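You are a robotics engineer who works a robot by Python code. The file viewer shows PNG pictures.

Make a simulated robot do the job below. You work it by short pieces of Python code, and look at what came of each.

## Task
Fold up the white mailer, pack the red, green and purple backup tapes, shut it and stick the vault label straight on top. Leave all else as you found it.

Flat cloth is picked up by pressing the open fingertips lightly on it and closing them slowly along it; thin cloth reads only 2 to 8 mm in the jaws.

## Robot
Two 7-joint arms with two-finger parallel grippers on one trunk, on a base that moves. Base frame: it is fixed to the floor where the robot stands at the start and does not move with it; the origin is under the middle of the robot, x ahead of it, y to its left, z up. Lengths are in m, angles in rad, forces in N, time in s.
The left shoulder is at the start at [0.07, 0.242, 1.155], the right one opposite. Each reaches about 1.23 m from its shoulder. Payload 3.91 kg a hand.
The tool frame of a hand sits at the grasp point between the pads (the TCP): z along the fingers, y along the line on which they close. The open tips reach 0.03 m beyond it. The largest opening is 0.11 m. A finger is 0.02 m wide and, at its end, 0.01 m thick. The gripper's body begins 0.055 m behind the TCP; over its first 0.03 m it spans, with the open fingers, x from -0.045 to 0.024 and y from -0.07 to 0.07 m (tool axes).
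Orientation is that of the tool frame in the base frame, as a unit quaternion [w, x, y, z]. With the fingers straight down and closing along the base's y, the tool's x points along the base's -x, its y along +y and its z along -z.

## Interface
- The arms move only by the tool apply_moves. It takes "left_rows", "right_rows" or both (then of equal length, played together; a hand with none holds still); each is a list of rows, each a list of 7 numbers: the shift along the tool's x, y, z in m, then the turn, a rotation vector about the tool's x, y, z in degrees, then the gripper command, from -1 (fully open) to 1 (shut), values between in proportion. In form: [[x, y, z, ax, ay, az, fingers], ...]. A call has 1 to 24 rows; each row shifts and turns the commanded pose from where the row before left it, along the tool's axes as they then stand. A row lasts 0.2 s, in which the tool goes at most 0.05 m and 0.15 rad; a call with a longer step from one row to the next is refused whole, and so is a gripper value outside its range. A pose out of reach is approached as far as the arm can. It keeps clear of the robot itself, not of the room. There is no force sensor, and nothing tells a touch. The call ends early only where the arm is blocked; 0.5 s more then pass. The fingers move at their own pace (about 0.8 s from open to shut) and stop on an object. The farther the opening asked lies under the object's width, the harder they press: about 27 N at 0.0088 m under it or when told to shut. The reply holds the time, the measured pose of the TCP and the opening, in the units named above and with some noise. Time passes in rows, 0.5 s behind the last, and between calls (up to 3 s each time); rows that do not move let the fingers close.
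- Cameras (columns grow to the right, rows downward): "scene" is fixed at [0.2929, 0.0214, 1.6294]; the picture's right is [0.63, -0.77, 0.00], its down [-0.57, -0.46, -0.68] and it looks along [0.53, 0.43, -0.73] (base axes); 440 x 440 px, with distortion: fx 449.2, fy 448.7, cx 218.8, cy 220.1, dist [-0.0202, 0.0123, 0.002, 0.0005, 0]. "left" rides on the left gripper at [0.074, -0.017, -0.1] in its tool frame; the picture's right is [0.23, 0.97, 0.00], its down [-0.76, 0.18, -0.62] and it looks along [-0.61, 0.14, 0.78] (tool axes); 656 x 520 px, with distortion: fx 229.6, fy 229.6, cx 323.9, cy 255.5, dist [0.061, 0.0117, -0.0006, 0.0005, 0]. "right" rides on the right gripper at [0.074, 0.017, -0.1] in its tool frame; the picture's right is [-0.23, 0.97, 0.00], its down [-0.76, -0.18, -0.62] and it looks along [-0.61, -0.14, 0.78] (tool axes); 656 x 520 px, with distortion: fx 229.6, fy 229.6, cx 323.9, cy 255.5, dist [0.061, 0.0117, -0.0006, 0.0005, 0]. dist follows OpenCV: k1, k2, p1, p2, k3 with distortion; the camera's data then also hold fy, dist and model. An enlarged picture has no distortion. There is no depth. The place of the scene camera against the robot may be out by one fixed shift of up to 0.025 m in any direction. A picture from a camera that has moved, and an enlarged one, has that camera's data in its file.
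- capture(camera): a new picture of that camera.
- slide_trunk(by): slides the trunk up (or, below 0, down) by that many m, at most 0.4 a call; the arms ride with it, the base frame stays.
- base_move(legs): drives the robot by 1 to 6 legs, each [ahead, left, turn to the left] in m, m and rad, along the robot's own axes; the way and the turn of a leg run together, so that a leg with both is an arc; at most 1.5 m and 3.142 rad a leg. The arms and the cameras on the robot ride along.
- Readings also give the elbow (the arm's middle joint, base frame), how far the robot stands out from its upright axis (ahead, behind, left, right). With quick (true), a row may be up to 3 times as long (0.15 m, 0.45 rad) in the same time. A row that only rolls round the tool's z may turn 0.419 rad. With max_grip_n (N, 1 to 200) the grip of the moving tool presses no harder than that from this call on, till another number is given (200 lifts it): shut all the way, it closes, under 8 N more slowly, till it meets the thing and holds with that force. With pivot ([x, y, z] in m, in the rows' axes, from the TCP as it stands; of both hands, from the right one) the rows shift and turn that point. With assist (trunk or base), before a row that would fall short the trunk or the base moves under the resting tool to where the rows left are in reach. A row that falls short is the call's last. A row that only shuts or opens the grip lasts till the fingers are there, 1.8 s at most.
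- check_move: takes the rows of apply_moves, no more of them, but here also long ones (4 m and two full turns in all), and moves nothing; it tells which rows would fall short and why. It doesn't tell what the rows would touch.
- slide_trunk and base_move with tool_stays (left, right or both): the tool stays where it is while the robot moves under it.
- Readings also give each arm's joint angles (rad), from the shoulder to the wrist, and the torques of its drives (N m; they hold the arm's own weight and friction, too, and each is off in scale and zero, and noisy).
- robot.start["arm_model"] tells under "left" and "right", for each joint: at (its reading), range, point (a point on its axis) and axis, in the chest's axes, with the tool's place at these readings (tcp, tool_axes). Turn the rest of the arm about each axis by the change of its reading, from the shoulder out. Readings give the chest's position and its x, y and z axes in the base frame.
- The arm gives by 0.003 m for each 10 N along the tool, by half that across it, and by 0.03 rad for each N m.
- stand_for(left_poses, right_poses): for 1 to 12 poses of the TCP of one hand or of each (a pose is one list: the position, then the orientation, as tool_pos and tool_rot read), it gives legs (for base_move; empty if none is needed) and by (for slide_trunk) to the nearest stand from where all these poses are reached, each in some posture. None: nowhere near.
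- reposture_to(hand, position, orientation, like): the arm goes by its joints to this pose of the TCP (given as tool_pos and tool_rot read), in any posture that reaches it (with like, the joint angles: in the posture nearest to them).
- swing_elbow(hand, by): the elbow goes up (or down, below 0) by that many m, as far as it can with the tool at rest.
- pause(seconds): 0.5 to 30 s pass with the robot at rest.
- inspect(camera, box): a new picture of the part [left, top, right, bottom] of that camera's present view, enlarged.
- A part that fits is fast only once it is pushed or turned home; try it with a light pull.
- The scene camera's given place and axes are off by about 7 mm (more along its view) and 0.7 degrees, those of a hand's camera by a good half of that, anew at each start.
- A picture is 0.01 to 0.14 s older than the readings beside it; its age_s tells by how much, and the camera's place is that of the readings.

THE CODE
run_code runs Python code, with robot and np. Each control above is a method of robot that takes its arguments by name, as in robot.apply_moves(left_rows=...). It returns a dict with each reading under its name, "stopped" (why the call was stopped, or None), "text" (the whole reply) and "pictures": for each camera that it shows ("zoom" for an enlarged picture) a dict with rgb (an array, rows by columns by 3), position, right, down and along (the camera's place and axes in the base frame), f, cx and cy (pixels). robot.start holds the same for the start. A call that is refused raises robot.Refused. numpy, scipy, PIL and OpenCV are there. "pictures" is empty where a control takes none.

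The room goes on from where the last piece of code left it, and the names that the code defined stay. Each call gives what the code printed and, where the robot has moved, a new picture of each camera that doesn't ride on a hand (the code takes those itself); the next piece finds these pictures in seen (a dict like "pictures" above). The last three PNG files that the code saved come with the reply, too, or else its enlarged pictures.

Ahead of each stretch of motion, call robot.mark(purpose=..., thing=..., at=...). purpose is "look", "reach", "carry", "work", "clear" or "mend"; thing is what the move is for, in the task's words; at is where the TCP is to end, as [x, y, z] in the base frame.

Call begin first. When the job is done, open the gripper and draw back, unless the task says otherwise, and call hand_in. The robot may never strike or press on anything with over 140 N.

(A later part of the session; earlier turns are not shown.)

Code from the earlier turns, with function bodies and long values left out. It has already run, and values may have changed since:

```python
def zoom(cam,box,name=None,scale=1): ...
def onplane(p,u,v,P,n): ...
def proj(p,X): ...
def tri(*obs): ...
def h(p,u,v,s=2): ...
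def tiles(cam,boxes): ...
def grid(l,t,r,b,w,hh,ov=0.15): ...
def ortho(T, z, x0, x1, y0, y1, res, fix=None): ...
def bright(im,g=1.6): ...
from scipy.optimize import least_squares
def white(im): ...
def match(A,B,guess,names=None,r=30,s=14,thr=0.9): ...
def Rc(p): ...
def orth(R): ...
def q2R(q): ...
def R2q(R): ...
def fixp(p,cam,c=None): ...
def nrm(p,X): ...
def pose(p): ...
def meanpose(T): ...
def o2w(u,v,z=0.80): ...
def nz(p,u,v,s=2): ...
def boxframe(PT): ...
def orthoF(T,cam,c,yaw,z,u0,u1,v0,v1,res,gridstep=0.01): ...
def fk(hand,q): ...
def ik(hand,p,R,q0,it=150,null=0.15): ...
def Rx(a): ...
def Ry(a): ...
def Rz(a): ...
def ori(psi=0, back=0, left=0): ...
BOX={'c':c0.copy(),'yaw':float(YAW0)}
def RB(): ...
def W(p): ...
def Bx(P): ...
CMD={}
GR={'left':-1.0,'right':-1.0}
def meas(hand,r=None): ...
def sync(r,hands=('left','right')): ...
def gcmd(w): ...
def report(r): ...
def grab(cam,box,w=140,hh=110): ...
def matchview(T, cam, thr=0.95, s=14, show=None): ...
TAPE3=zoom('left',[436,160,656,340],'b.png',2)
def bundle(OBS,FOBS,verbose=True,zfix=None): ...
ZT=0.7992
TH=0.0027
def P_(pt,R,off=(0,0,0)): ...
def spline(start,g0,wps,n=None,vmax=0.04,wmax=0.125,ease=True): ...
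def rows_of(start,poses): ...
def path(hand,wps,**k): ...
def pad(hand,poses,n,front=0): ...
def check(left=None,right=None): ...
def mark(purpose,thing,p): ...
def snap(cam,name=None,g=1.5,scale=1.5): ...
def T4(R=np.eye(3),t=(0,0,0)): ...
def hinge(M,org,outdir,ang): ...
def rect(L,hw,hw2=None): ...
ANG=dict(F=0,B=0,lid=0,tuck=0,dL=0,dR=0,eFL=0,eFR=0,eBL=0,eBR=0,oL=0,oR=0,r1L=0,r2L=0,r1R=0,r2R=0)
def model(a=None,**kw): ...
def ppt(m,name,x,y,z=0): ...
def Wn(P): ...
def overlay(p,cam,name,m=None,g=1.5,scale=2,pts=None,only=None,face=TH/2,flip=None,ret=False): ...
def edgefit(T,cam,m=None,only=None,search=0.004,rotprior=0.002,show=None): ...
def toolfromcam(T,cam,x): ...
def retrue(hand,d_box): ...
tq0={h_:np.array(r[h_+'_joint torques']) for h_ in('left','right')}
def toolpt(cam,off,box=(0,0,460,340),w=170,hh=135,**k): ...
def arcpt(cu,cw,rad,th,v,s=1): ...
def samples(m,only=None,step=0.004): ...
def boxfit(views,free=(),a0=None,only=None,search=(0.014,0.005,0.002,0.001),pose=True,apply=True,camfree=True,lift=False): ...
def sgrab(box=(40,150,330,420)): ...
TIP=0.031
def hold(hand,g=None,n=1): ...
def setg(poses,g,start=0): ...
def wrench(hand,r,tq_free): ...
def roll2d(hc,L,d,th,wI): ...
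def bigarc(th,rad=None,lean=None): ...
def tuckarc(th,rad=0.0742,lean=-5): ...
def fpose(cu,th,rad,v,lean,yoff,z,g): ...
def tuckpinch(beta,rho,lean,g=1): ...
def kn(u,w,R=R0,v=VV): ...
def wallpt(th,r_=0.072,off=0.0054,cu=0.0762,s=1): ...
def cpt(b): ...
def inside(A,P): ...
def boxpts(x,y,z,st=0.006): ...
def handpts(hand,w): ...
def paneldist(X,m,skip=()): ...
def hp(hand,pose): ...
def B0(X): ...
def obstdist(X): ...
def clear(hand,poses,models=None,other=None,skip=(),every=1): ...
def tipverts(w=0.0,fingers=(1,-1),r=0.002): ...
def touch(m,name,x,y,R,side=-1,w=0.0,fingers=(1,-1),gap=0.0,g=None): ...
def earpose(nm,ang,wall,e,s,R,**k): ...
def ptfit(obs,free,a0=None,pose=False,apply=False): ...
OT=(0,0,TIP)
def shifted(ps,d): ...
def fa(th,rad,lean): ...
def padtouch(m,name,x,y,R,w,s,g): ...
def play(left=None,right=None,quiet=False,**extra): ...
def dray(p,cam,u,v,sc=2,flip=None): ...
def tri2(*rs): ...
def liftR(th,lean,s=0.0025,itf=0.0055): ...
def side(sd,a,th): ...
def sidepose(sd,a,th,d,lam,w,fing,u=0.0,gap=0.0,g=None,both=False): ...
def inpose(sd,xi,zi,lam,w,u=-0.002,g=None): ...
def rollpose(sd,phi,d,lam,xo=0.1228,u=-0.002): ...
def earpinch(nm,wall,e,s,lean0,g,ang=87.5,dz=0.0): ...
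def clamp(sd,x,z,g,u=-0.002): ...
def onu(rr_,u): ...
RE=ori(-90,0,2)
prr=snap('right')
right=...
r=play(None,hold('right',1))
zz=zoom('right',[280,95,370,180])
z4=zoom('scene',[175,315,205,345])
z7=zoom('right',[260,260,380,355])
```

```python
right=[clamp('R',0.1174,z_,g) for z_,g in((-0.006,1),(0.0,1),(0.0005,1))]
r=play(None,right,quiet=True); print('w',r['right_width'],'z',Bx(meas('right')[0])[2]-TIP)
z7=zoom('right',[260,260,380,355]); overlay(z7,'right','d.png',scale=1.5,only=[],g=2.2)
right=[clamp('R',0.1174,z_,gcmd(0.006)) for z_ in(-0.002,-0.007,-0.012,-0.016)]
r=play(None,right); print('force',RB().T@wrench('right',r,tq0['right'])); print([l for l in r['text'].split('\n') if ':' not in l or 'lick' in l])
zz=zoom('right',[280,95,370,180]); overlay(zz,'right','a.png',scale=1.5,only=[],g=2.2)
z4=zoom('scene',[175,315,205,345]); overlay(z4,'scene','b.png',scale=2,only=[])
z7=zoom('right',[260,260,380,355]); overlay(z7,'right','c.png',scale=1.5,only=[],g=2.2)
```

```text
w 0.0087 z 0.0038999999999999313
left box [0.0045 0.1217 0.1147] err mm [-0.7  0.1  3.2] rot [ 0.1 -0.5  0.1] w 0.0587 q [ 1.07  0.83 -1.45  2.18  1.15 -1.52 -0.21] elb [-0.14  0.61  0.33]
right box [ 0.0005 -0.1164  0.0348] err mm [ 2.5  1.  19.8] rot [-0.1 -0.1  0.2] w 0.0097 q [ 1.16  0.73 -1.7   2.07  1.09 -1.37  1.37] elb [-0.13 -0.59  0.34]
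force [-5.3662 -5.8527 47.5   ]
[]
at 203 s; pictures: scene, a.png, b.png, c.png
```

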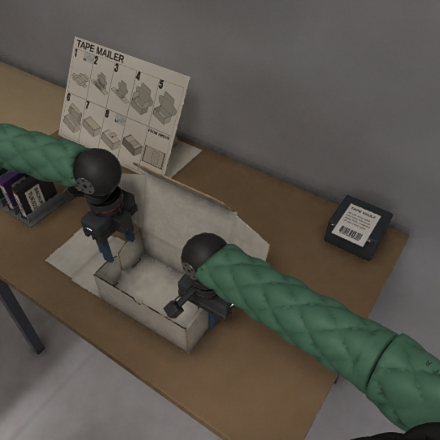

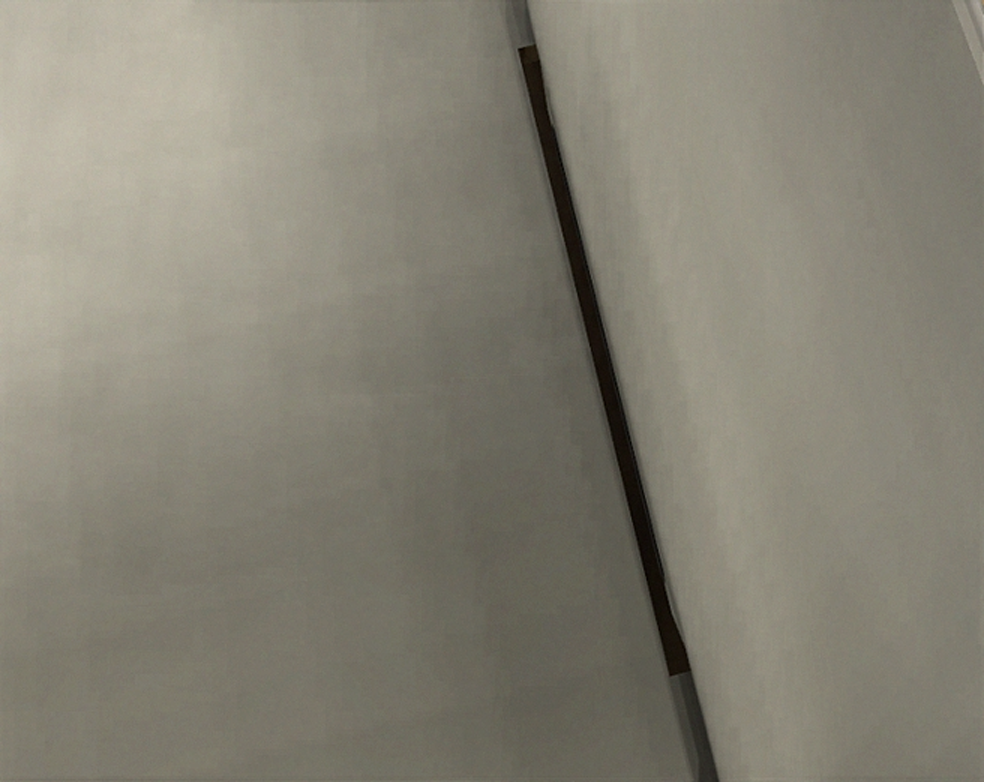

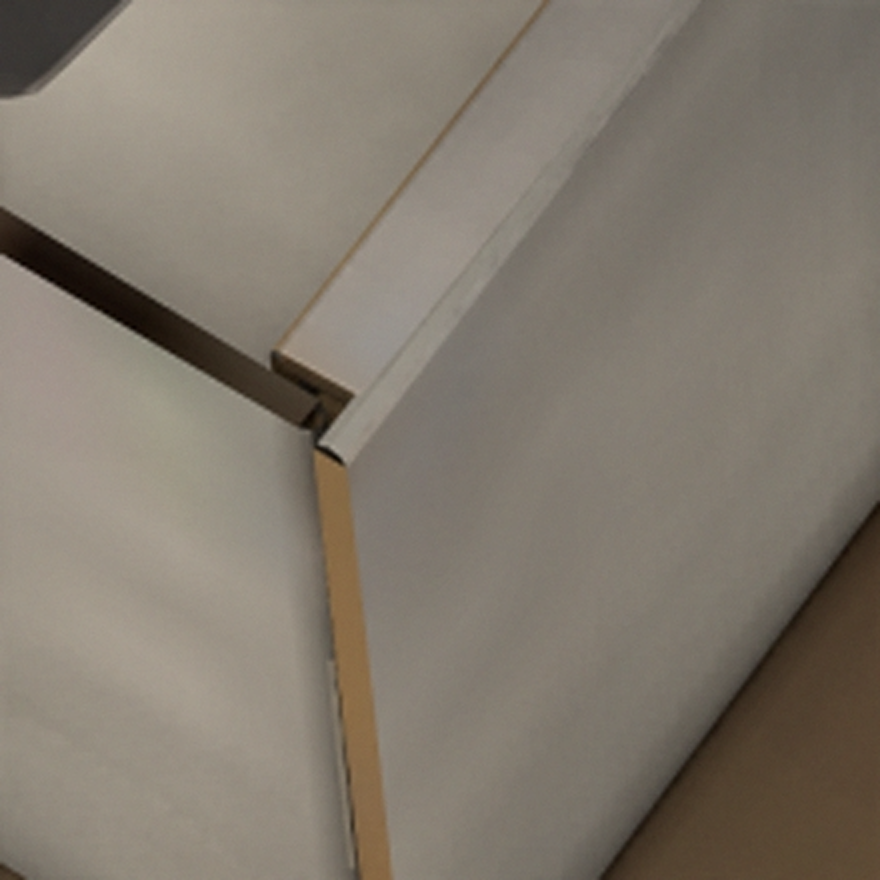

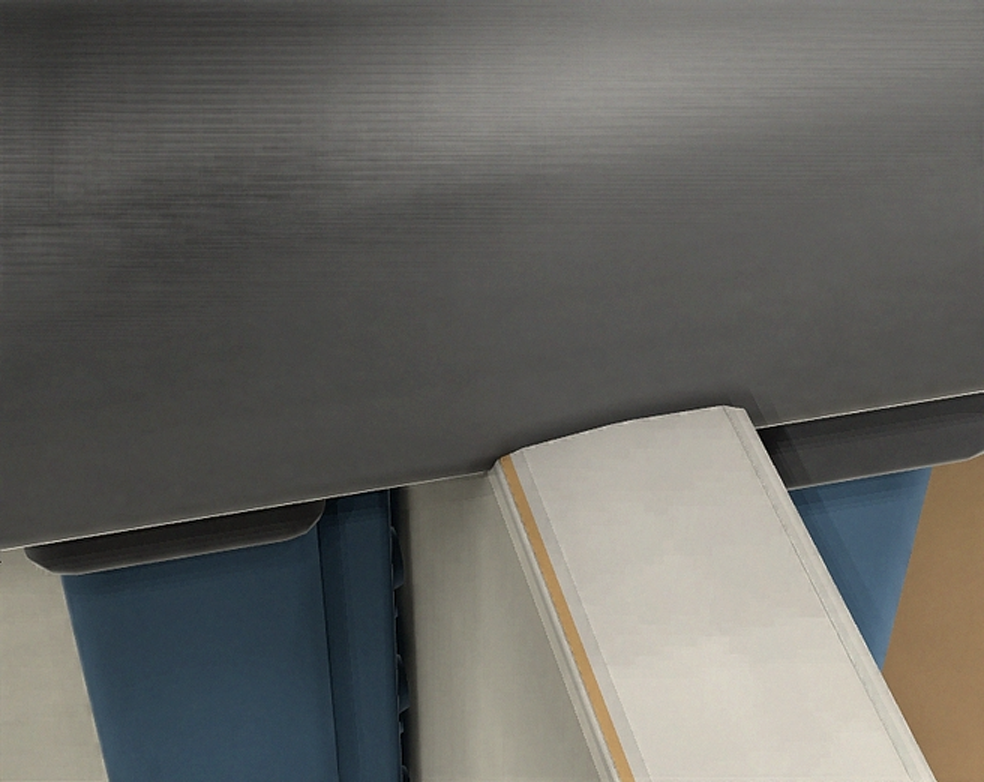

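```python
T=sgrab((30,130,340,410))
boxfit([('scene',T)],free=('B','lid','F'),a0=dict(ANG,B=91,F=90,lid=-14,oR=90,r1R=92,r2R=88),only=['base','F','iL','oL','sL-1','sL1','B','lid','dL','dR','oR'],search=(0.005,0.002,0.001))
PIV=np.array((0,-0.1217,0.0))
def tiltpose(ps,t):
    G=RB()@Rx(t)@RB().T; o=W(PIV); return (o+G@(ps[0]-o),G@ps[1],ps[2])
def tiltm(m,t):
    G=T4(Rx(t),PIV-Rx(t)@PIV); return {k:(G@M,poly) for k,(M,poly) in m.items()}
print(Rx(10)@np.array([0,1,0]))
p0=(CMD['right'][0]+np.array([0,0,0.0185]),CMD['right'][1],1); print(Bx(p0[0]))
wp=[(*P_((0.005,0.1215,0.097),RE,OT),GR['left']),(*P_((0.002,0.17,0.118),ori(-68,0,10),OT),1),(*P_((0,0.27,0.122),ori(-28,0,28),OT),1),(*P_((0,0.316,0.095),ori(0,0,42),OT),1)]
left=path('left',wp,wmax=0.14); left=[(p,R,GR['left'] if i<2 else 1) for i,(p,R,g) in enumerate(left)]
n=len(left); ts=[0]*(n-6)+[1,3,5.5,8,9.5,10]
right=[(CMD['right'][0]+np.array([0,0,0.01]),CMD['right'][1],GR['right']),(p0[0],p0[1],GR['right'])]+[tiltpose(p0,t) for t in ts[2:]]
clear('left',left,[tiltm(model(),t) for t in ts],other=right); check(left,right)
```

```text
shift mm [-0.1  1.8] yaw 0.22 {'B': np.float64(90.8), 'lid': np.float64(-17.3), 'F': np.float64(90.2)} cams [ 0. -0. -0.] med 0.2 {'B': 4, 'F': 115, 'base': 41, 'dL': 21, 'dR': 30, 'iL': 54, 'lid': 4, 'oL': 30, 'oR': 34, 'sL-1': 7, 'sL1': 16}
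[0.     0.9848 0.1736]
[-0.0023 -0.1192  0.0335]
0 [0.005 0.121 0.122] low 90 other 138 rack 207 |  f+:eBL6 f-:eFL6
1 [0.004 0.128 0.134] low 102 other 147 rack 206 |  f+:eBL18 f-:eFL19
2 [0.003 0.144 0.143] low 110 other 166 rack 194 | 
3 [0.002 0.163 0.148] low 114 other 188 rack 179 | 
4 [0.002 0.181 0.149] low 115 other 208 rack 165 | 
5 [0.001 0.199 0.149] low 115 other 226 rack 151 | 
6 [0.001 0.219 0.149] low 115 other 244 rack 136 | 
7 [0.    0.238 0.149] low 115 other 263 rack 113 | 
8 [0.    0.257 0.149] low 115 other 282 rack 91 | 
9 [0.    0.274 0.149] low 115 other 300 rack 73 | 
10 [-0.     0.289  0.149] low 115 other 316 rack 58 | 
11 [-0.     0.302  0.145] low 112 other 333 rack 43 | 
12 [-0.     0.315  0.138] low 105 other 349 rack 27 | 
13 [-0.     0.326  0.128] low 97 other 363 rack 13 | 
14 [-0.     0.334  0.121] low 90 other 374 rack 2 | 
15 [0.    0.337 0.118] low 88 other 377 rack 0 | 
every row is in reach
at 203 s; pictures: scene, 842_zoom.png, 843_zoom.png, 844_zoom.png
```

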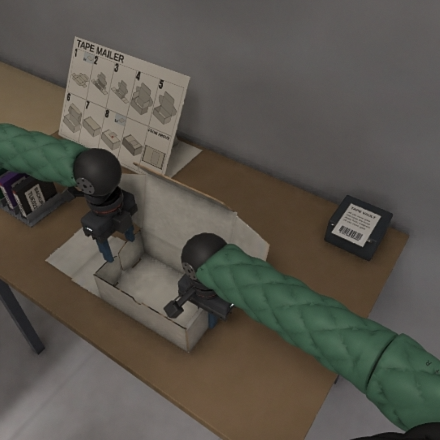

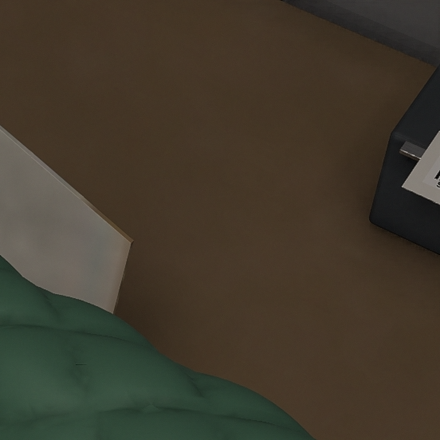

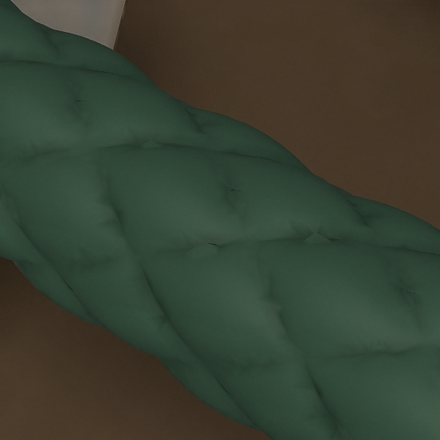

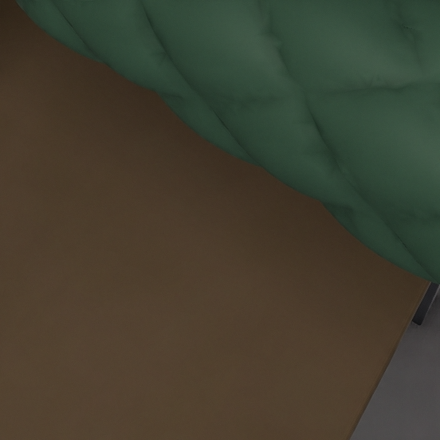

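```python
print(type(TAPE3), len(TAPE3) if isinstance(TAPE3,list) else TAPE3.keys())
print(B0(np.array([[0,0,0],[0,0.42,0]])))
zt=zoom('scene',[0,135,100,235]); overlay(zt,'scene','a.png',scale=2.5,only=[],g=2)
q=TAPE3 if isinstance(TAPE3,dict) else TAPE3[0]; print(Bx(q['position']),q['rgb'].shape)
overlay(q,'left','b.png',scale=2,only=[],g=1.8)
for nm in('TL1','TL3','TL4','TR1','TR3','TS','TL','TR'):
    t_=globals()[nm]; print(nm,len(t_),np.round(Bx(t_[0]['position']),3))
```

```text
<class 'dict'> dict_keys(['position', 'right', 'down', 'along', 'f', 'cx', 'cy', 'age_s', 'rgb'])
[[-0.0241  0.009   0.    ]
 [-0.0357  0.4288  0.    ]]
[-0.1594  0.169   0.3156] (521, 656, 3)
TL1 16 [-0.165  0.173  0.314]
TL3 16 [-0.159  0.169  0.316]
TL4 12 [0.383 0.074 0.143]
TR1 12 [-0.006 -0.395  0.532]
TR3 20 [-0.055 -0.115  0.38 ]
TS 20 [-0.395 -0.408  0.83 ]
TL 16 [-0.164  0.172  0.315]
TR 12 [-0.005 -0.397  0.371]
at 203 s; pictures: a.png, b.png
```

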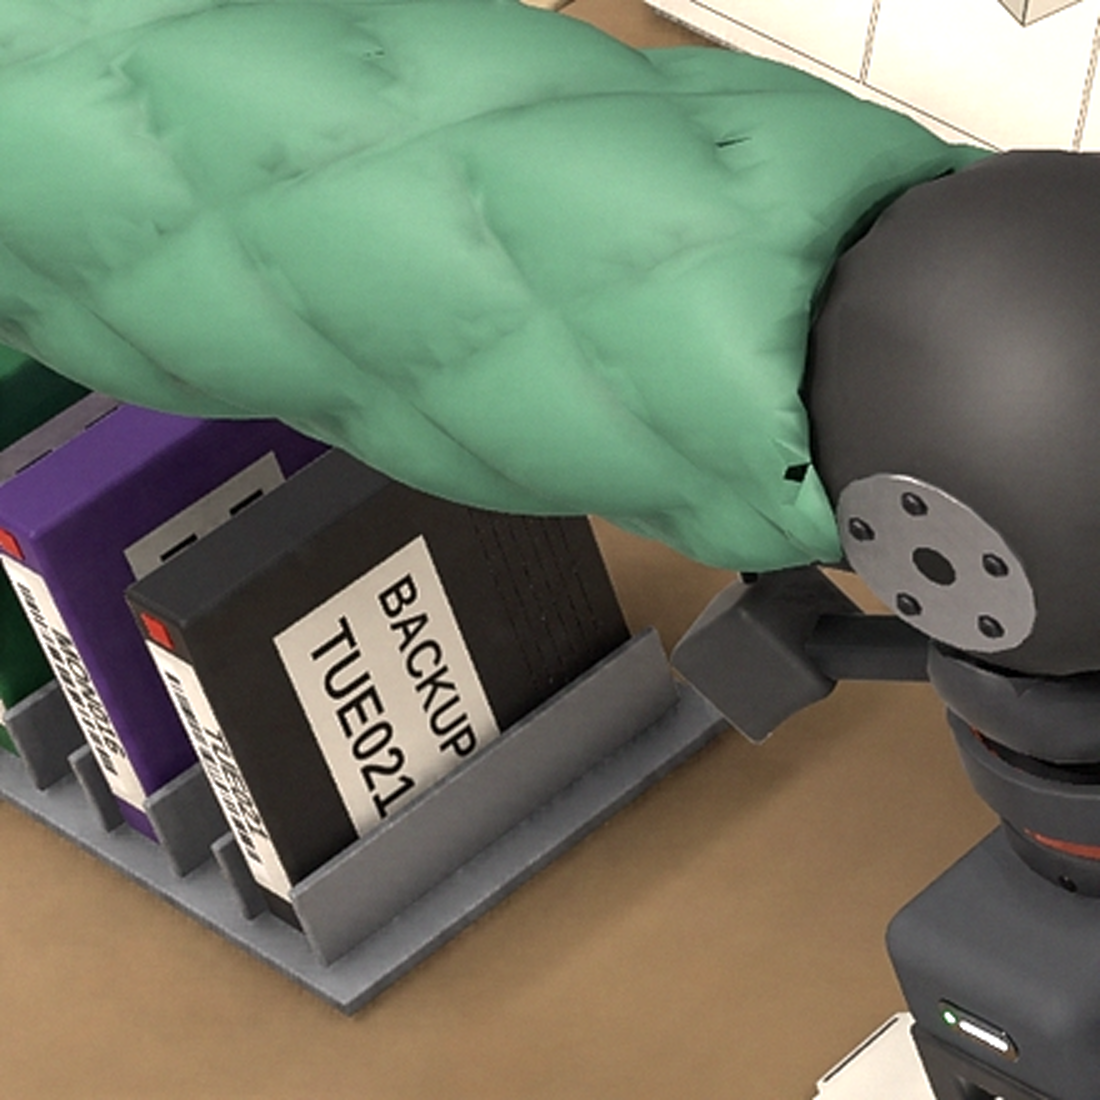

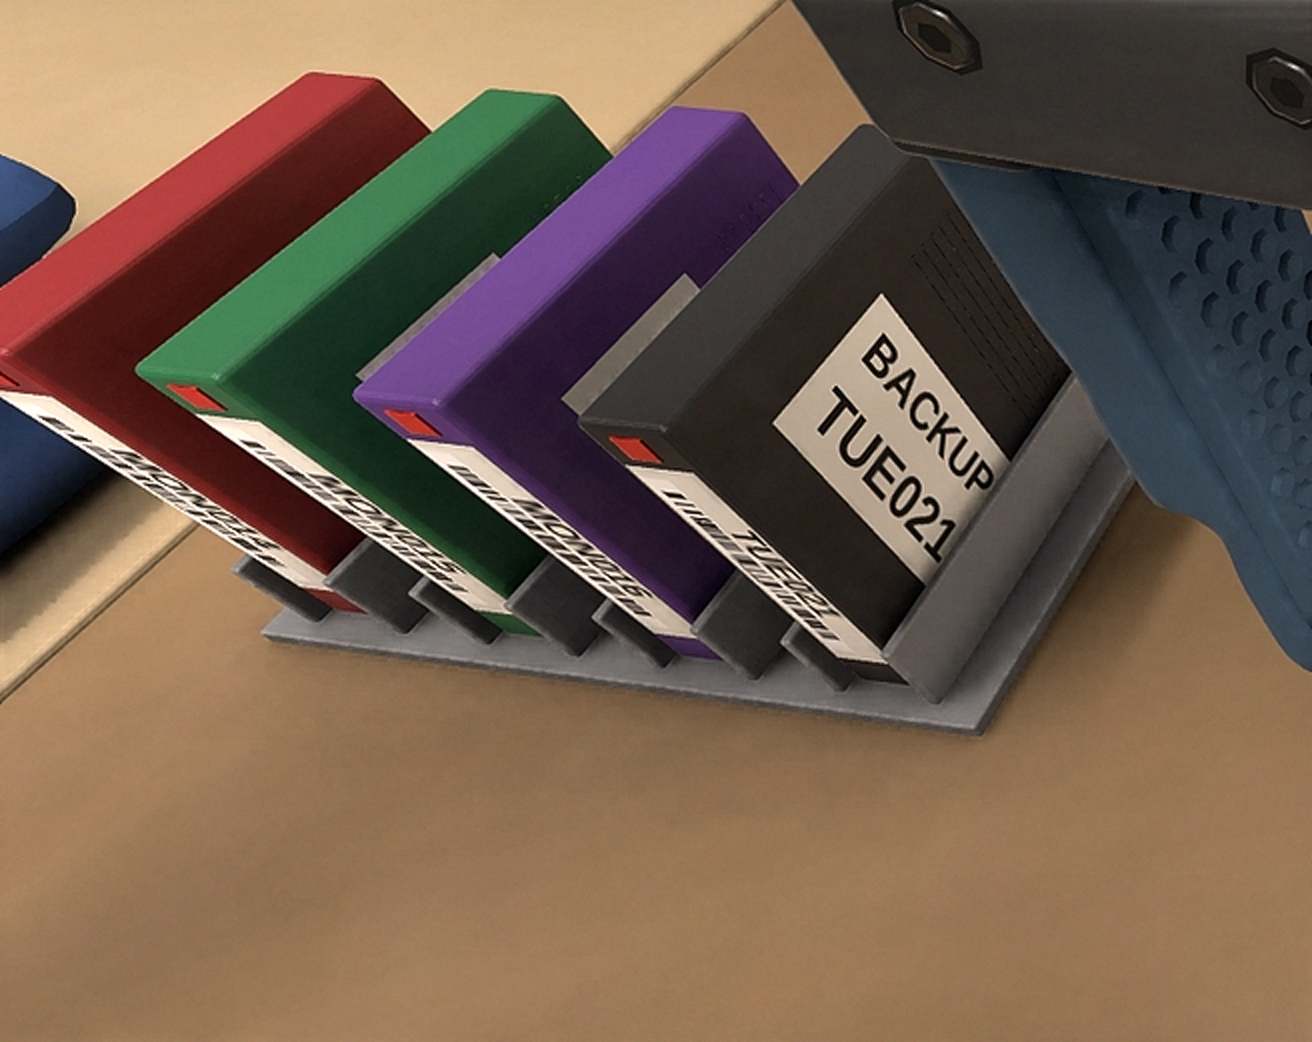

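```python
for nm,a,b in(('black top front right',(182,628),(668,432)),('black tfl',(126,592),(579,418)),('purple tfr',(27,533),(438,402)),('rack corner',(345,1003),(977,722)),('divider top',(296,892),(887,653)),('divider foot',(328,966),(936,702))):
    print(nm,tri2(dray(zt,'scene',*a,2.5),dray(TAPE3,'left',*b)))
# rack frame in world: origin = black tape's bottom centre; tapes k=0 black,1 purple,2 green,3 red
TOBS=[(zt,'scene',2.5,0,-1,-1,1,182,628),(zt,'scene',2.5,0,-1,1,1,126,592),(zt,'scene',2.5,1,-1,-1,1,27,533),(zt,'scene',2.5,0,-1,-1,0,302,936),
 (TAPE3,'left',2,0,-1,-1,1,668,432),(TAPE3,'left',2,0,-1,1,1,579,418),(TAPE3,'left',2,0,1,1,1,858,123),(TAPE3,'left',2,1,-1,-1,1,438,402),(TAPE3,'left',2,1,-1,1,1,352,392),(TAPE3,'left',2,1,1,1,1,672,105),(TAPE3,'left',2,1,1,-1,1,746,111),
 (TAPE3,'left',2,2,-1,-1,1,216,378),(TAPE3,'left',2,2,-1,1,1,135,367),(TAPE3,'left',2,2,1,1,1,488,88),(TAPE3,'left',2,2,1,-1,1,557,94),(TAPE3,'left',2,3,-1,-1,1,5,353),(TAPE3,'left',2,3,1,1,1,306,70),(TAPE3,'left',2,3,1,-1,1,377,77),(TAPE3,'left',2,0,-1,-1,0,905,686)]
def tapept(x,k,a,b,c): return np.r_[x[:2],ZT]+Rz(x[2])@np.array([a*x[4]/2,k*x[3]+b*x[5]/2,x[7]+c*x[6]])
def tres(x):
    o_=[]
    for p,cam,sc,k,a,b,c,u,v in TOBS:
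        o,d=dray(p,cam,u,v,sc); X=tapept(x,k,a,b,c)-o; o_.append(1000*(X-d*(X@d)))
    return np.concatenate(o_)
s=least_squares(tres,np.r_[W((0.04,0.45,0))[:2],5,0.052,0.103,0.0215,0.104,0.004],x_scale='jac',loss='soft_l1'); RACK=s.x
print(np.round(RACK,4),'res',np.round(np.linalg.norm(tres(RACK).reshape(-1,3),axis=1),1)); print([np.round(Bx(tapept(RACK,k,0,0,1)),4) for k in range(4)],'yaw vs box',RACK[2]-np.degrees(BOX['yaw']))
```

```text
black top front right (array([-0.0036,  0.4342,  0.105 ]), np.float64(0.62))
black tfl (array([-0.0028,  0.4535,  0.1059]), np.float64(0.31))
purple tfr (array([0.0013, 0.4938, 0.1008]), np.float64(0.77))
rack corner (array([-0.0184,  0.4064,  0.0132]), np.float64(0.17))
divider top (array([-0.0106,  0.4239,  0.0321]), np.float64(0.76))
divider foot (array([-0.0095,  0.4267,  0.0049]), np.float64(0.52))
[0.6359 0.9153 4.5851 0.0521 0.1007 0.0197 0.0971 0.009 ] res [0.1 0.5 1.5 3.8 1.1 0.9 0.3 0.6 0.4 0.1 0.9 0.3 0.2 0.2 0.  0.5 0.7 0.1
 3.9]
[array([0.0464, 0.4418, 0.1061]), array([0.0481, 0.4939, 0.1061]), array([0.0498, 0.5461, 0.1061]), array([0.0515, 0.5982, 0.1061])] yaw vs box -1.8570915549177478
at 203 s; pictures: none, as the robot has not moved
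```

```python
def RKf(X): return (Wn(np.atleast_2d(X))-np.r_[RACK[:2],ZT])@Rz(RACK[2])
INRACK=[0,1,2,3]
def obstdist(X):
    Y=B0(X); Z=RKf(X); out=[]
    def bd(Y,lo,hi): return np.linalg.norm(np.maximum(np.maximum(np.array(lo)-Y,Y-np.array(hi)),0),axis=1).min()
    out.append((bd(Z,(-.068,-.034,0),(.068,.19,.008)),'tray')); out.append((bd(Z,(-.058,-.018,0),(.058,.175,.033)),'dividers'))
    for k in INRACK: out.append((bd(Z,(-.052,k*RACK[3]-.011,0),(.052,k*RACK[3]+.011,.108)),'tape%d'%k))
    out.append((bd(Y,(.30,-.325,0),(.47,-.205,.065)),'disp'))
    d=np.linalg.norm(np.c_[np.maximum(.257+.28*np.clip(Y[:,2],0,.31)-Y[:,0],0)*.96,np.maximum(.245-Y[:,1],0),np.maximum(Y[:,2]-.31,0)],axis=1).min(); out.append((d,'card'))
    out.append((.48-Y[:,0].max(),'wall')); return min(out)
UL=-0.008
wp=[(*P_((0.005,0.1215,0.097),RE,OT),GR['left']),(*P_((0.0,0.17,0.116),ori(-68,0,9),OT),1),(*P_((UL,0.268,0.118),ori(-28,0,24),OT),1),(*P_((UL,0.312,0.092),ori(0,0,36),OT),1)]
left=path('left',wp,wmax=0.14); left=[(p,R,GR['left'] if i<2 else 1) for i,(p,R,g) in enumerate(left)]
n=len(left); ts=[0]*(n-6)+[1,3,5.5,8,9.5,10]
right=[(CMD['right'][0]+np.array([0,0,0.01]),CMD['right'][1],GR['right']),(p0[0],p0[1],GR['right'])]+[tiltpose(p0,t) for t in ts[2:]]
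clear('left',left[-4:],[tiltm(model(),t) for t in ts[-4:]],other=right[-4:])
mark('reach','white mailer (left side flap)',left[-1][0])
r=play(left,right); tq0['left']=np.array(r['left_joint torques'])
m=tiltm(model(),10)
z=zoom('scene',[10,130,290,410]); overlay(z,'scene','a.png',m=m)
pl=snap('left'); overlay(pl,'left','b.png',m=m,scale=1.5)
```

```text
0 [-0.008  0.308  0.137] low 104 other 343 tape0 55 | 
1 [-0.008  0.32   0.128] low 95 other 358 tape0 38 | 
2 [-0.008  0.328  0.12 ] low 88 other 369 tape0 25 | 
3 [-0.008  0.33   0.117] low 86 other 372 tape0 20 | 
left box [-0.0085  0.3322  0.1175] err mm [-0.5  2.   0.4] rot [-0.1  0.1  0.1] w 0.0001 q [ 0.77  1.37 -1.21  2.13  1.75 -0.88  0.56] elb [-0.37  0.76  0.43]
right box [-0.0029 -0.1234  0.0359] err mm [-0.6  1.7  2.5] rot [-0.5 -0.2  0.1] w 0.0088 q [ 1.13  0.81 -1.66  2.09  1.13 -1.21  1.3 ] elb [-0.17 -0.62  0.34]
at 207 s; pictures: scene, a.png, b.png
```

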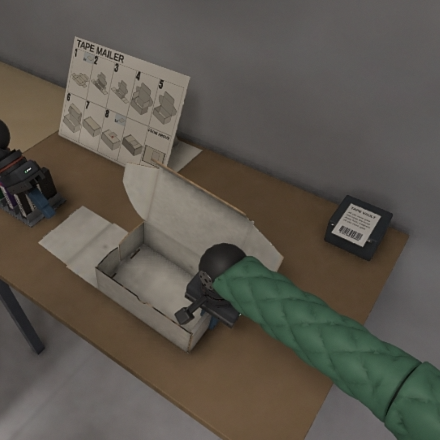

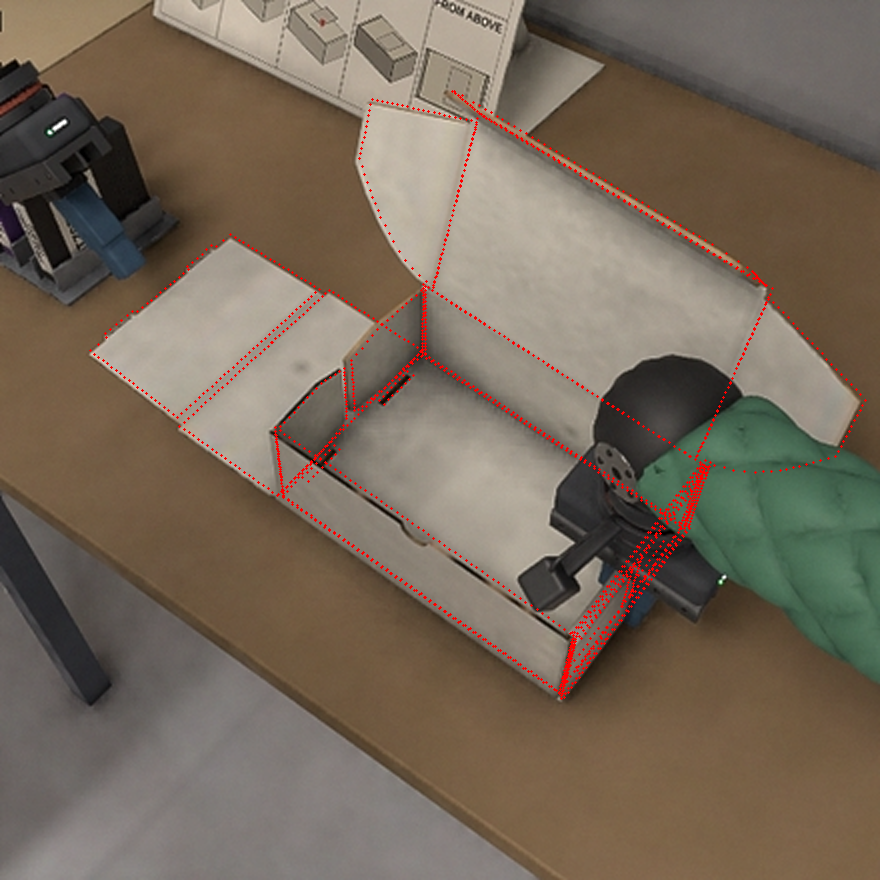

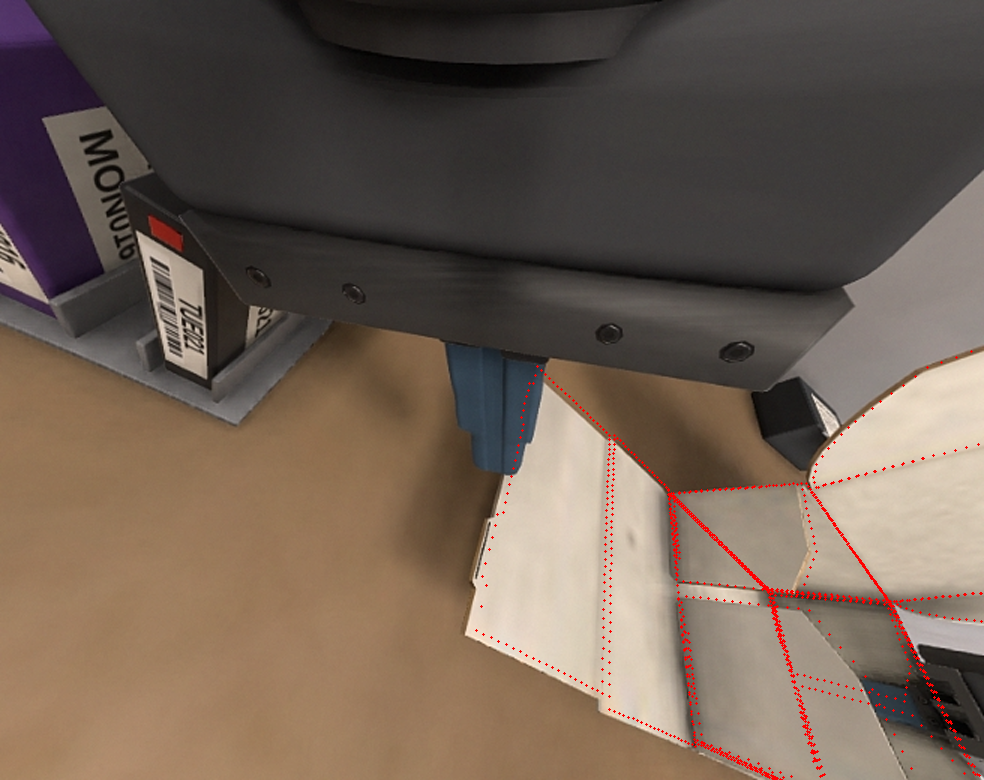

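```python
print('corner',tri2(dray(z,'scene',91,353),dray(pl,'left',467,634,1.5)),'model',ppt(m,'iL',.0868,.0704,TH/2),'hinge',tri2(dray(z,'scene',179,429),dray(pl,'left',599,712,1.5)),ppt(m,'oL',.0895,.0775,TH/2))
def scoop(t,a,th,lam,s=0.030,gap=0.0):
    m=tiltm(side('L',a,th),t); R=ori(0,0,lam); up=-R[:,2]; M=m['iL'][0]; psi=t+a+th; n=-M[:3,2]
    if psi<90-lam: X=ppt(m,'iL',0.0868,0,-TH/2)-s*up+R[:,1]*(0.003+gap)
    else: X=ppt(m,'iL',0.0868-s,0,-TH/2)+n*(gap+max(0,0.003-0.0003*(psi-90+lam)))
    X[0]=UL; return (*P_(X,R,(0,-0.0095,TIP-0.0005)),1),m
schS=[(10,0,0,36),(8.5,5,4,36),(6,13,10,36),(3.5,22,16,36),(1.2,33,23,36),(0,45,29,36),(0,58,36,34),(0,70,43,30),(0,80,49,25),(0,86,54,20)]
SC=[scoop(*s_,gap=0.003*(i==0)) for i,s_ in enumerate(schS)]
OP=[sidepose('L',a,th,0.047,lam,w,'i',u=UL) for a,th,lam,w in((88,58,16,.016),(88,62,13,.034),(88,66,11,.052),(88,69,10,.070))]
def lagg(poses,g0,f=0.7):
    "the fingers lead the arm, so their orders are put back by f of a row"
    gs=[g0]+[p[2] for p in poses]; out=[(p[0],p[1],f*gs[i]+(1-f)*gs[i+1]) for i,p in enumerate(poses)]; return out+[poses[-1]]
app=[(*P_((UL,0.310,0.072),ori(0,0,36),OT),1),(*P_((UL,0.303,0.053),ori(0,0,36),OT),1)]
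left=app+[s_[0] for s_ in SC]+lagg([s_[0] for s_ in OP],1)
pdn=(p0[0]-np.array([0,0,0.006]),p0[1],1)
right=[tiltpose(p0,10)]*2+[tiltpose(p0,s_[0]) for s_ in schS[:6]]+[pdn]
clear('left',left,[SC[0][1]]*2+[s_[1] for s_ in SC+OP+OP[-1:]],other=right); check(left,right)
print(np.round([np.linalg.norm(b[0]-a[0]) for a,b in zip(hold('left')+left,left)],3),[round((1-p[2])*.055,4) for p in left[-6:]])
```

```text
corner (array([-0.0712,  0.2966,  0.0727]), np.float64(1.01)) model [-0.0704  0.296   0.0764] hinge (array([-0.0789,  0.2057,  0.056 ]), np.float64(0.95)) [-0.0775  0.2043  0.0602]
0 [-0.008  0.328  0.097] low 66 other 371 tape0 10 |  f+:iL14 f-:iL6
1 [-0.008  0.321  0.078] low 47 other 365 tape0 5 |  f+:iL18 f-:iL8
2 [-0.008  0.309  0.065] low 34 other 355 tape0 7 |  f+:iL16 f-:iL2
3 [-0.008  0.304  0.078] low 46 other 346 tape0 18 |  f+:iL13 f-:iL0
4 [-0.008  0.296  0.092] low 61 other 332 tape0 33 |  f+:iL13 f-:iL0
5 [-0.008  0.282  0.108] low 76 other 313 tape0 53 |  f+:iL13 f-:iL0
6 [-0.008  0.258  0.126] low 95 other 285 tape0 84 |  f+:iL11 f-:iL0
7 [-0.008  0.229  0.143] low 112 other 255 tape0 117 |  f+:iL9 f-:iL0
8 [-0.008  0.192  0.16 ] low 128 other 218 tape0 161 |  f+:iL7 f-:iL0
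9 [-0.008  0.153  0.166] low 134 other 181 tape0 203 |  f+:iL5 f-:iL0
10 [-0.008  0.121  0.164] low 131 other 151 tape0 238 |  f+:iL4 f-:iL0
11 [-0.008  0.101  0.159] low 126 other 132 tape0 261 |  f+:iL3 f-:iL0
12 [-0.008  0.1    0.154] low 120 other 127 tape0 264 |  f+:iL6 f-:iL1
13 [-0.008  0.105  0.15 ] low 114 other 128 tape0 261 |  f+:iL11 f-:iL2
14 [-0.008  0.111  0.146] low 109 other 128 tape0 256 |  f+:iL14 f-:iL1
15 [-0.008  0.118  0.142] low 104 other 126 tape0 250 |  f-:iL1
16 [-0.008  0.118  0.142] low 103 other 120 tape0 250 |  f-:iL0
every row is in reach
[0.02  0.02  0.018 0.014 0.017 0.021 0.031 0.033 0.041 0.039 0.032 0.021
 0.006 0.006 0.007 0.008 0.   ] [0.0, 0.0048, 0.0214, 0.0394, 0.0574, 0.07]
at 207 s; pictures: scene
```

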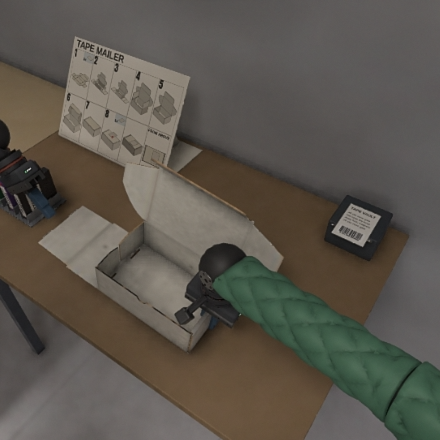

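```python
schS=[(9.6,0,0,32,.025),(8.5,5,4,35,.029),(6,13,10,37,.032),(3.5,22,16,37,.033),(1.2,33,23,37,.033),(0,45,29,37,.033),(0,58,36,34,.033),(0,70,43,30,.033),(0,80,49,25,.033),(0,86,54,20,.033)]
SC=[scoop(*s_) for s_ in schS]
OP=[sidepose('L',a,th,0.046,lam,w,'i',u=UL) for a,th,lam,w in((88,58,16,.016),(88,62,13,.034),(88,66,11,.052),(88,69,10,.070))]
app=[(*P_((UL,0.309,0.075),ori(0,0,33),OT),1),(*P_((UL,0.303,0.059),ori(0,0,31),OT),1)]
left=app+[s_[0] for s_ in SC]+lagg([s_[0] for s_ in OP],1)
right=[tiltpose(p0,10)]*3+[tiltpose(p0,s_[0]) for s_ in schS[1:6]]+[pdn]
clear('left',left[:6],[tiltm(model(),9.5)]*2+[s_[1] for s_ in SC],other=right); check(left,right)
```

```text
0 [-0.008  0.326  0.101] low 69 other 369 tape0 18 |  f+:iL13 f-:iL9
1 [-0.008  0.319  0.086] low 53 other 364 tape0 18 |  f+:iL11 f-:iL2
2 [-0.008  0.31   0.069] low 37 other 355 tape0 15 |  f+:iL13 f-:iL1
3 [-0.008  0.305  0.079] low 47 other 347 tape0 20 |  f+:iL13 f-:iL0
4 [-0.008  0.295  0.091] low 59 other 330 tape0 31 |  f+:iL13 f-:iL0
5 [-0.008  0.28   0.105] low 74 other 311 tape0 52 |  f+:iL13 f-:iL0
every row is in reach
at 207 s; pictures: scene
```

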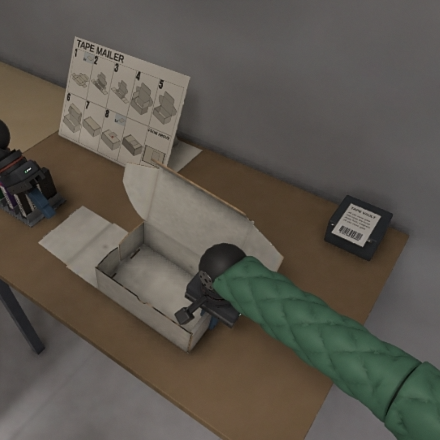

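```python
app=[(*P_((UL,0.311,0.075),ori(0,0,33),OT),1),(*P_((UL,0.306,0.057),ori(0,0,31),OT),1)]
left=app+[s_[0] for s_ in SC]+lagg([s_[0] for s_ in OP],1)
mark('work','white mailer (left side wall)',left[-1][0])
r=play(left,right)
m=OP[-1][1]
T=sgrab((30,130,340,410))
boxfit([('scene',T)],free=('B','lid','F'),a0=dict(ANG,oL=88,r1L=35,r2L=35),only=['base','F','B','lid','dL','dR','oR'],search=(0.005,0.002,0.001))
z=zoom('scene',[60,170,220,330]); overlay(z,'scene','a.png',m=m)
pl=snap('left'); overlay(pl,'left','b.png',m=m,scale=1.5,only=['iL','rL','oL','F','eFL'])
prr=snap('right'); overlay(prr,'right','c.png',m=m,scale=1.5,only=['iL','rL','oL','F','eFL'])
```

```text
left box [-0.0082  0.12    0.1408] err mm [-0.2  1.1 -0.9] rot [-0.1  0.   0.3] w 0.0696 q [ 1.03  0.89 -1.37  2.24  1.2  -1.43  1.35] elb [-0.16  0.63  0.33]
right box [-0.0017 -0.1203  0.0362] err mm [ 0.7 -1.1  8.7] rot [-0.1 -0.2 -0. ] w 0.0093 q [ 1.17  0.74 -1.71  2.08  1.09 -1.37  1.38] elb [-0.14 -0.59  0.35]
shift mm [-0.4 -1.4] yaw -0.28 {'B': np.float64(88.9), 'lid': np.float64(-17.3), 'F': np.float64(89.7)} cams [ 0.  0. -0.] med 0.14 {'B': 6, 'F': 141, 'base': 23, 'dL': 44, 'dR': 32, 'lid': 4, 'oR': 35}
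at 211 s; pictures: scene, a.png, b.png, c.png
```

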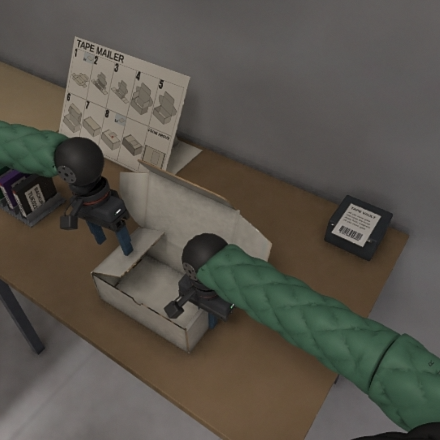

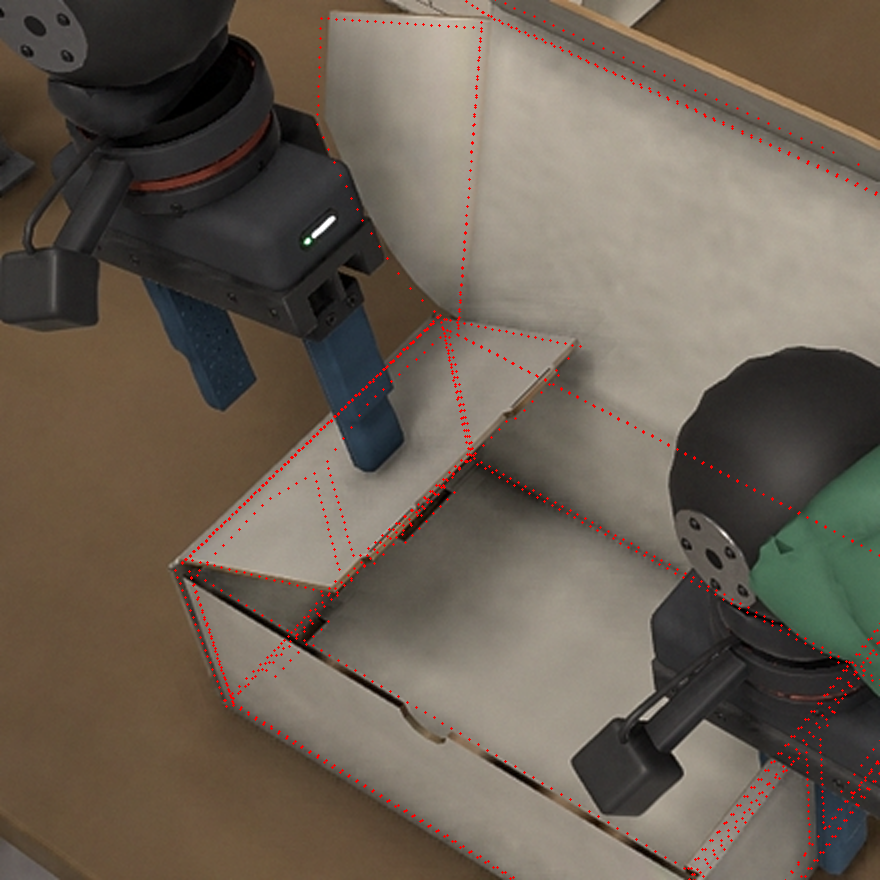

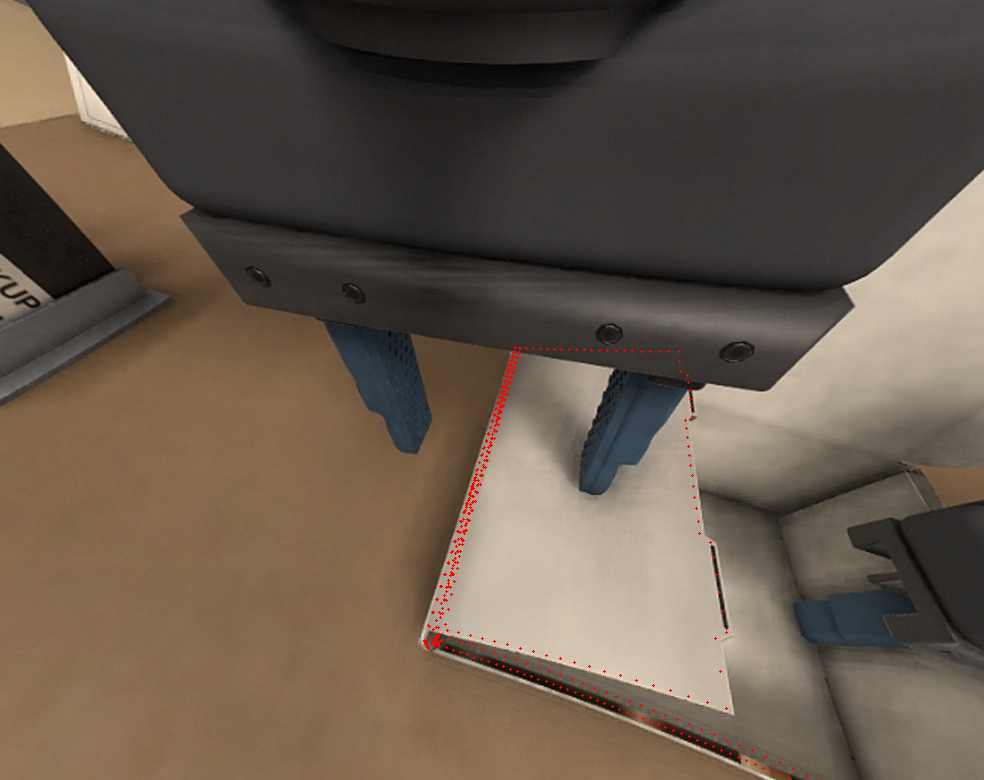

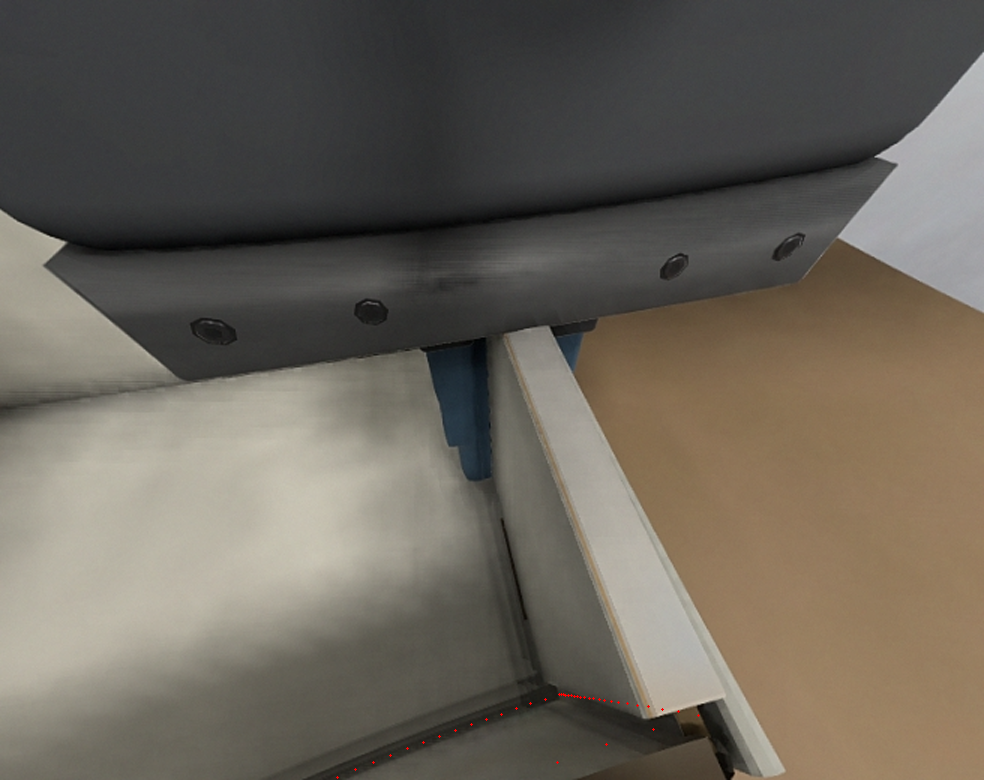

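```python
def gfilt(poses,g0):
    out=[]
    for p,R,g in poses:
        if abs(g-g0)*0.055>=0.0032: g0=g
        out.append((p,R,g0))
    return out
RL=[sidepose('L',a,th,0.046,10,w,'i',u=UL) for a,th,w in((88.5,78,.066),(89,88,.0615))]
RL+=[rollpose('L',phi,d,lam,xo=0.1230,u=UL) for phi,d,lam in((10,.048,8),(22,.050,5),(34,.053,2),(45,.057,0),(55,.061,0),(64,.065,0),(72,.069,0),(78,.073,0))]
cl=[clamp('L',x,z_,g,UL) for x,z_,g in((0.1125,0.014,gcmd(.0195)),(0.1152,0.008,gcmd(.014)),(0.1170,0.002,gcmd(.009)))]
left=gfilt(lagg([s_[0] for s_ in RL]+cl,GR['left'])[:-1],GR['left'])+[clamp('L',0.1172,z_,g,UL) for z_,g in((-0.002,1),(-0.004,1),(-0.004,1))]
print([round((1-p[2])*.055,4) for p in left]); clear('left',[s_[0] for s_ in RL],[s_[1] for s_ in RL],every=2); check(left)
mark('work','white mailer (left inner wall, tabs into slots)',left[-1][0])
r=play(left); print('force',RB().T@wrench('left',r,tq0['left']))
ANG.update(oL=90,r1L=90,r2L=90)
z=zoom('scene',[75,225,175,325]); overlay(z,'scene','a.png',only=[],g=2)
pl=snap('left'); overlay(pl,'left','b.png',scale=1.5,only=[])
z7=zoom('left',[276,260,396,355]); overlay(z7,'left','c.png',scale=1.5,only=[],g=2.2)
```

```text
[0.07, 0.0646, 0.0597, 0.0554, 0.0554, 0.052, 0.0483, 0.0429, 0.0364, 0.0297, 0.0237, 0.0178, 0.0125, 0.0, 0.0, 0.0]
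0 [-0.008  0.112  0.133] low 95 other 115 tape0 254 |  f+:rL17 f-:iL0
2 [-0.008  0.1    0.115] low 78 other 102 tape0 264 |  f+:eFL1 f-:iL0
4 [-0.008  0.098  0.095] low 63 other 85 tape0 269 |  f+:eFL0 f-:iL0
6 [-0.008  0.101  0.075] low 43 other 84 tape0 266 |  f+:eFL0 f-:iL0
8 [-0.008  0.107  0.058] low 26 other 91 tray 258 |  f+:eFL0 f-:iL0 body:rL19
9 [-0.008  0.11   0.051] low 20 other 94 tray 252 |  f+:eFL0 f-:iL0 body:rL14
every row is in reach
left box [-0.0074  0.1145  0.0374] err mm [ 0.6 -2.7 10.4] rot [-0.8 -0.1  0. ] w 0.0176 q [ 0.98  0.8  -1.49  2.12  1.03 -1.47  1.36] elb [-0.15  0.6   0.29]
right box [-0.0003 -0.118   0.0367] err mm [ 1.1 -0.2  9.2] rot [ 0.1 -0.2 -0. ] w 0.009 q [ 1.17  0.74 -1.71  2.08  1.1  -1.37  1.38] elb [-0.13 -0.59  0.34]
force [-0.9507 -6.938  13.5   ]
at 215 s; pictures: scene, a.png, b.png, c.png
```

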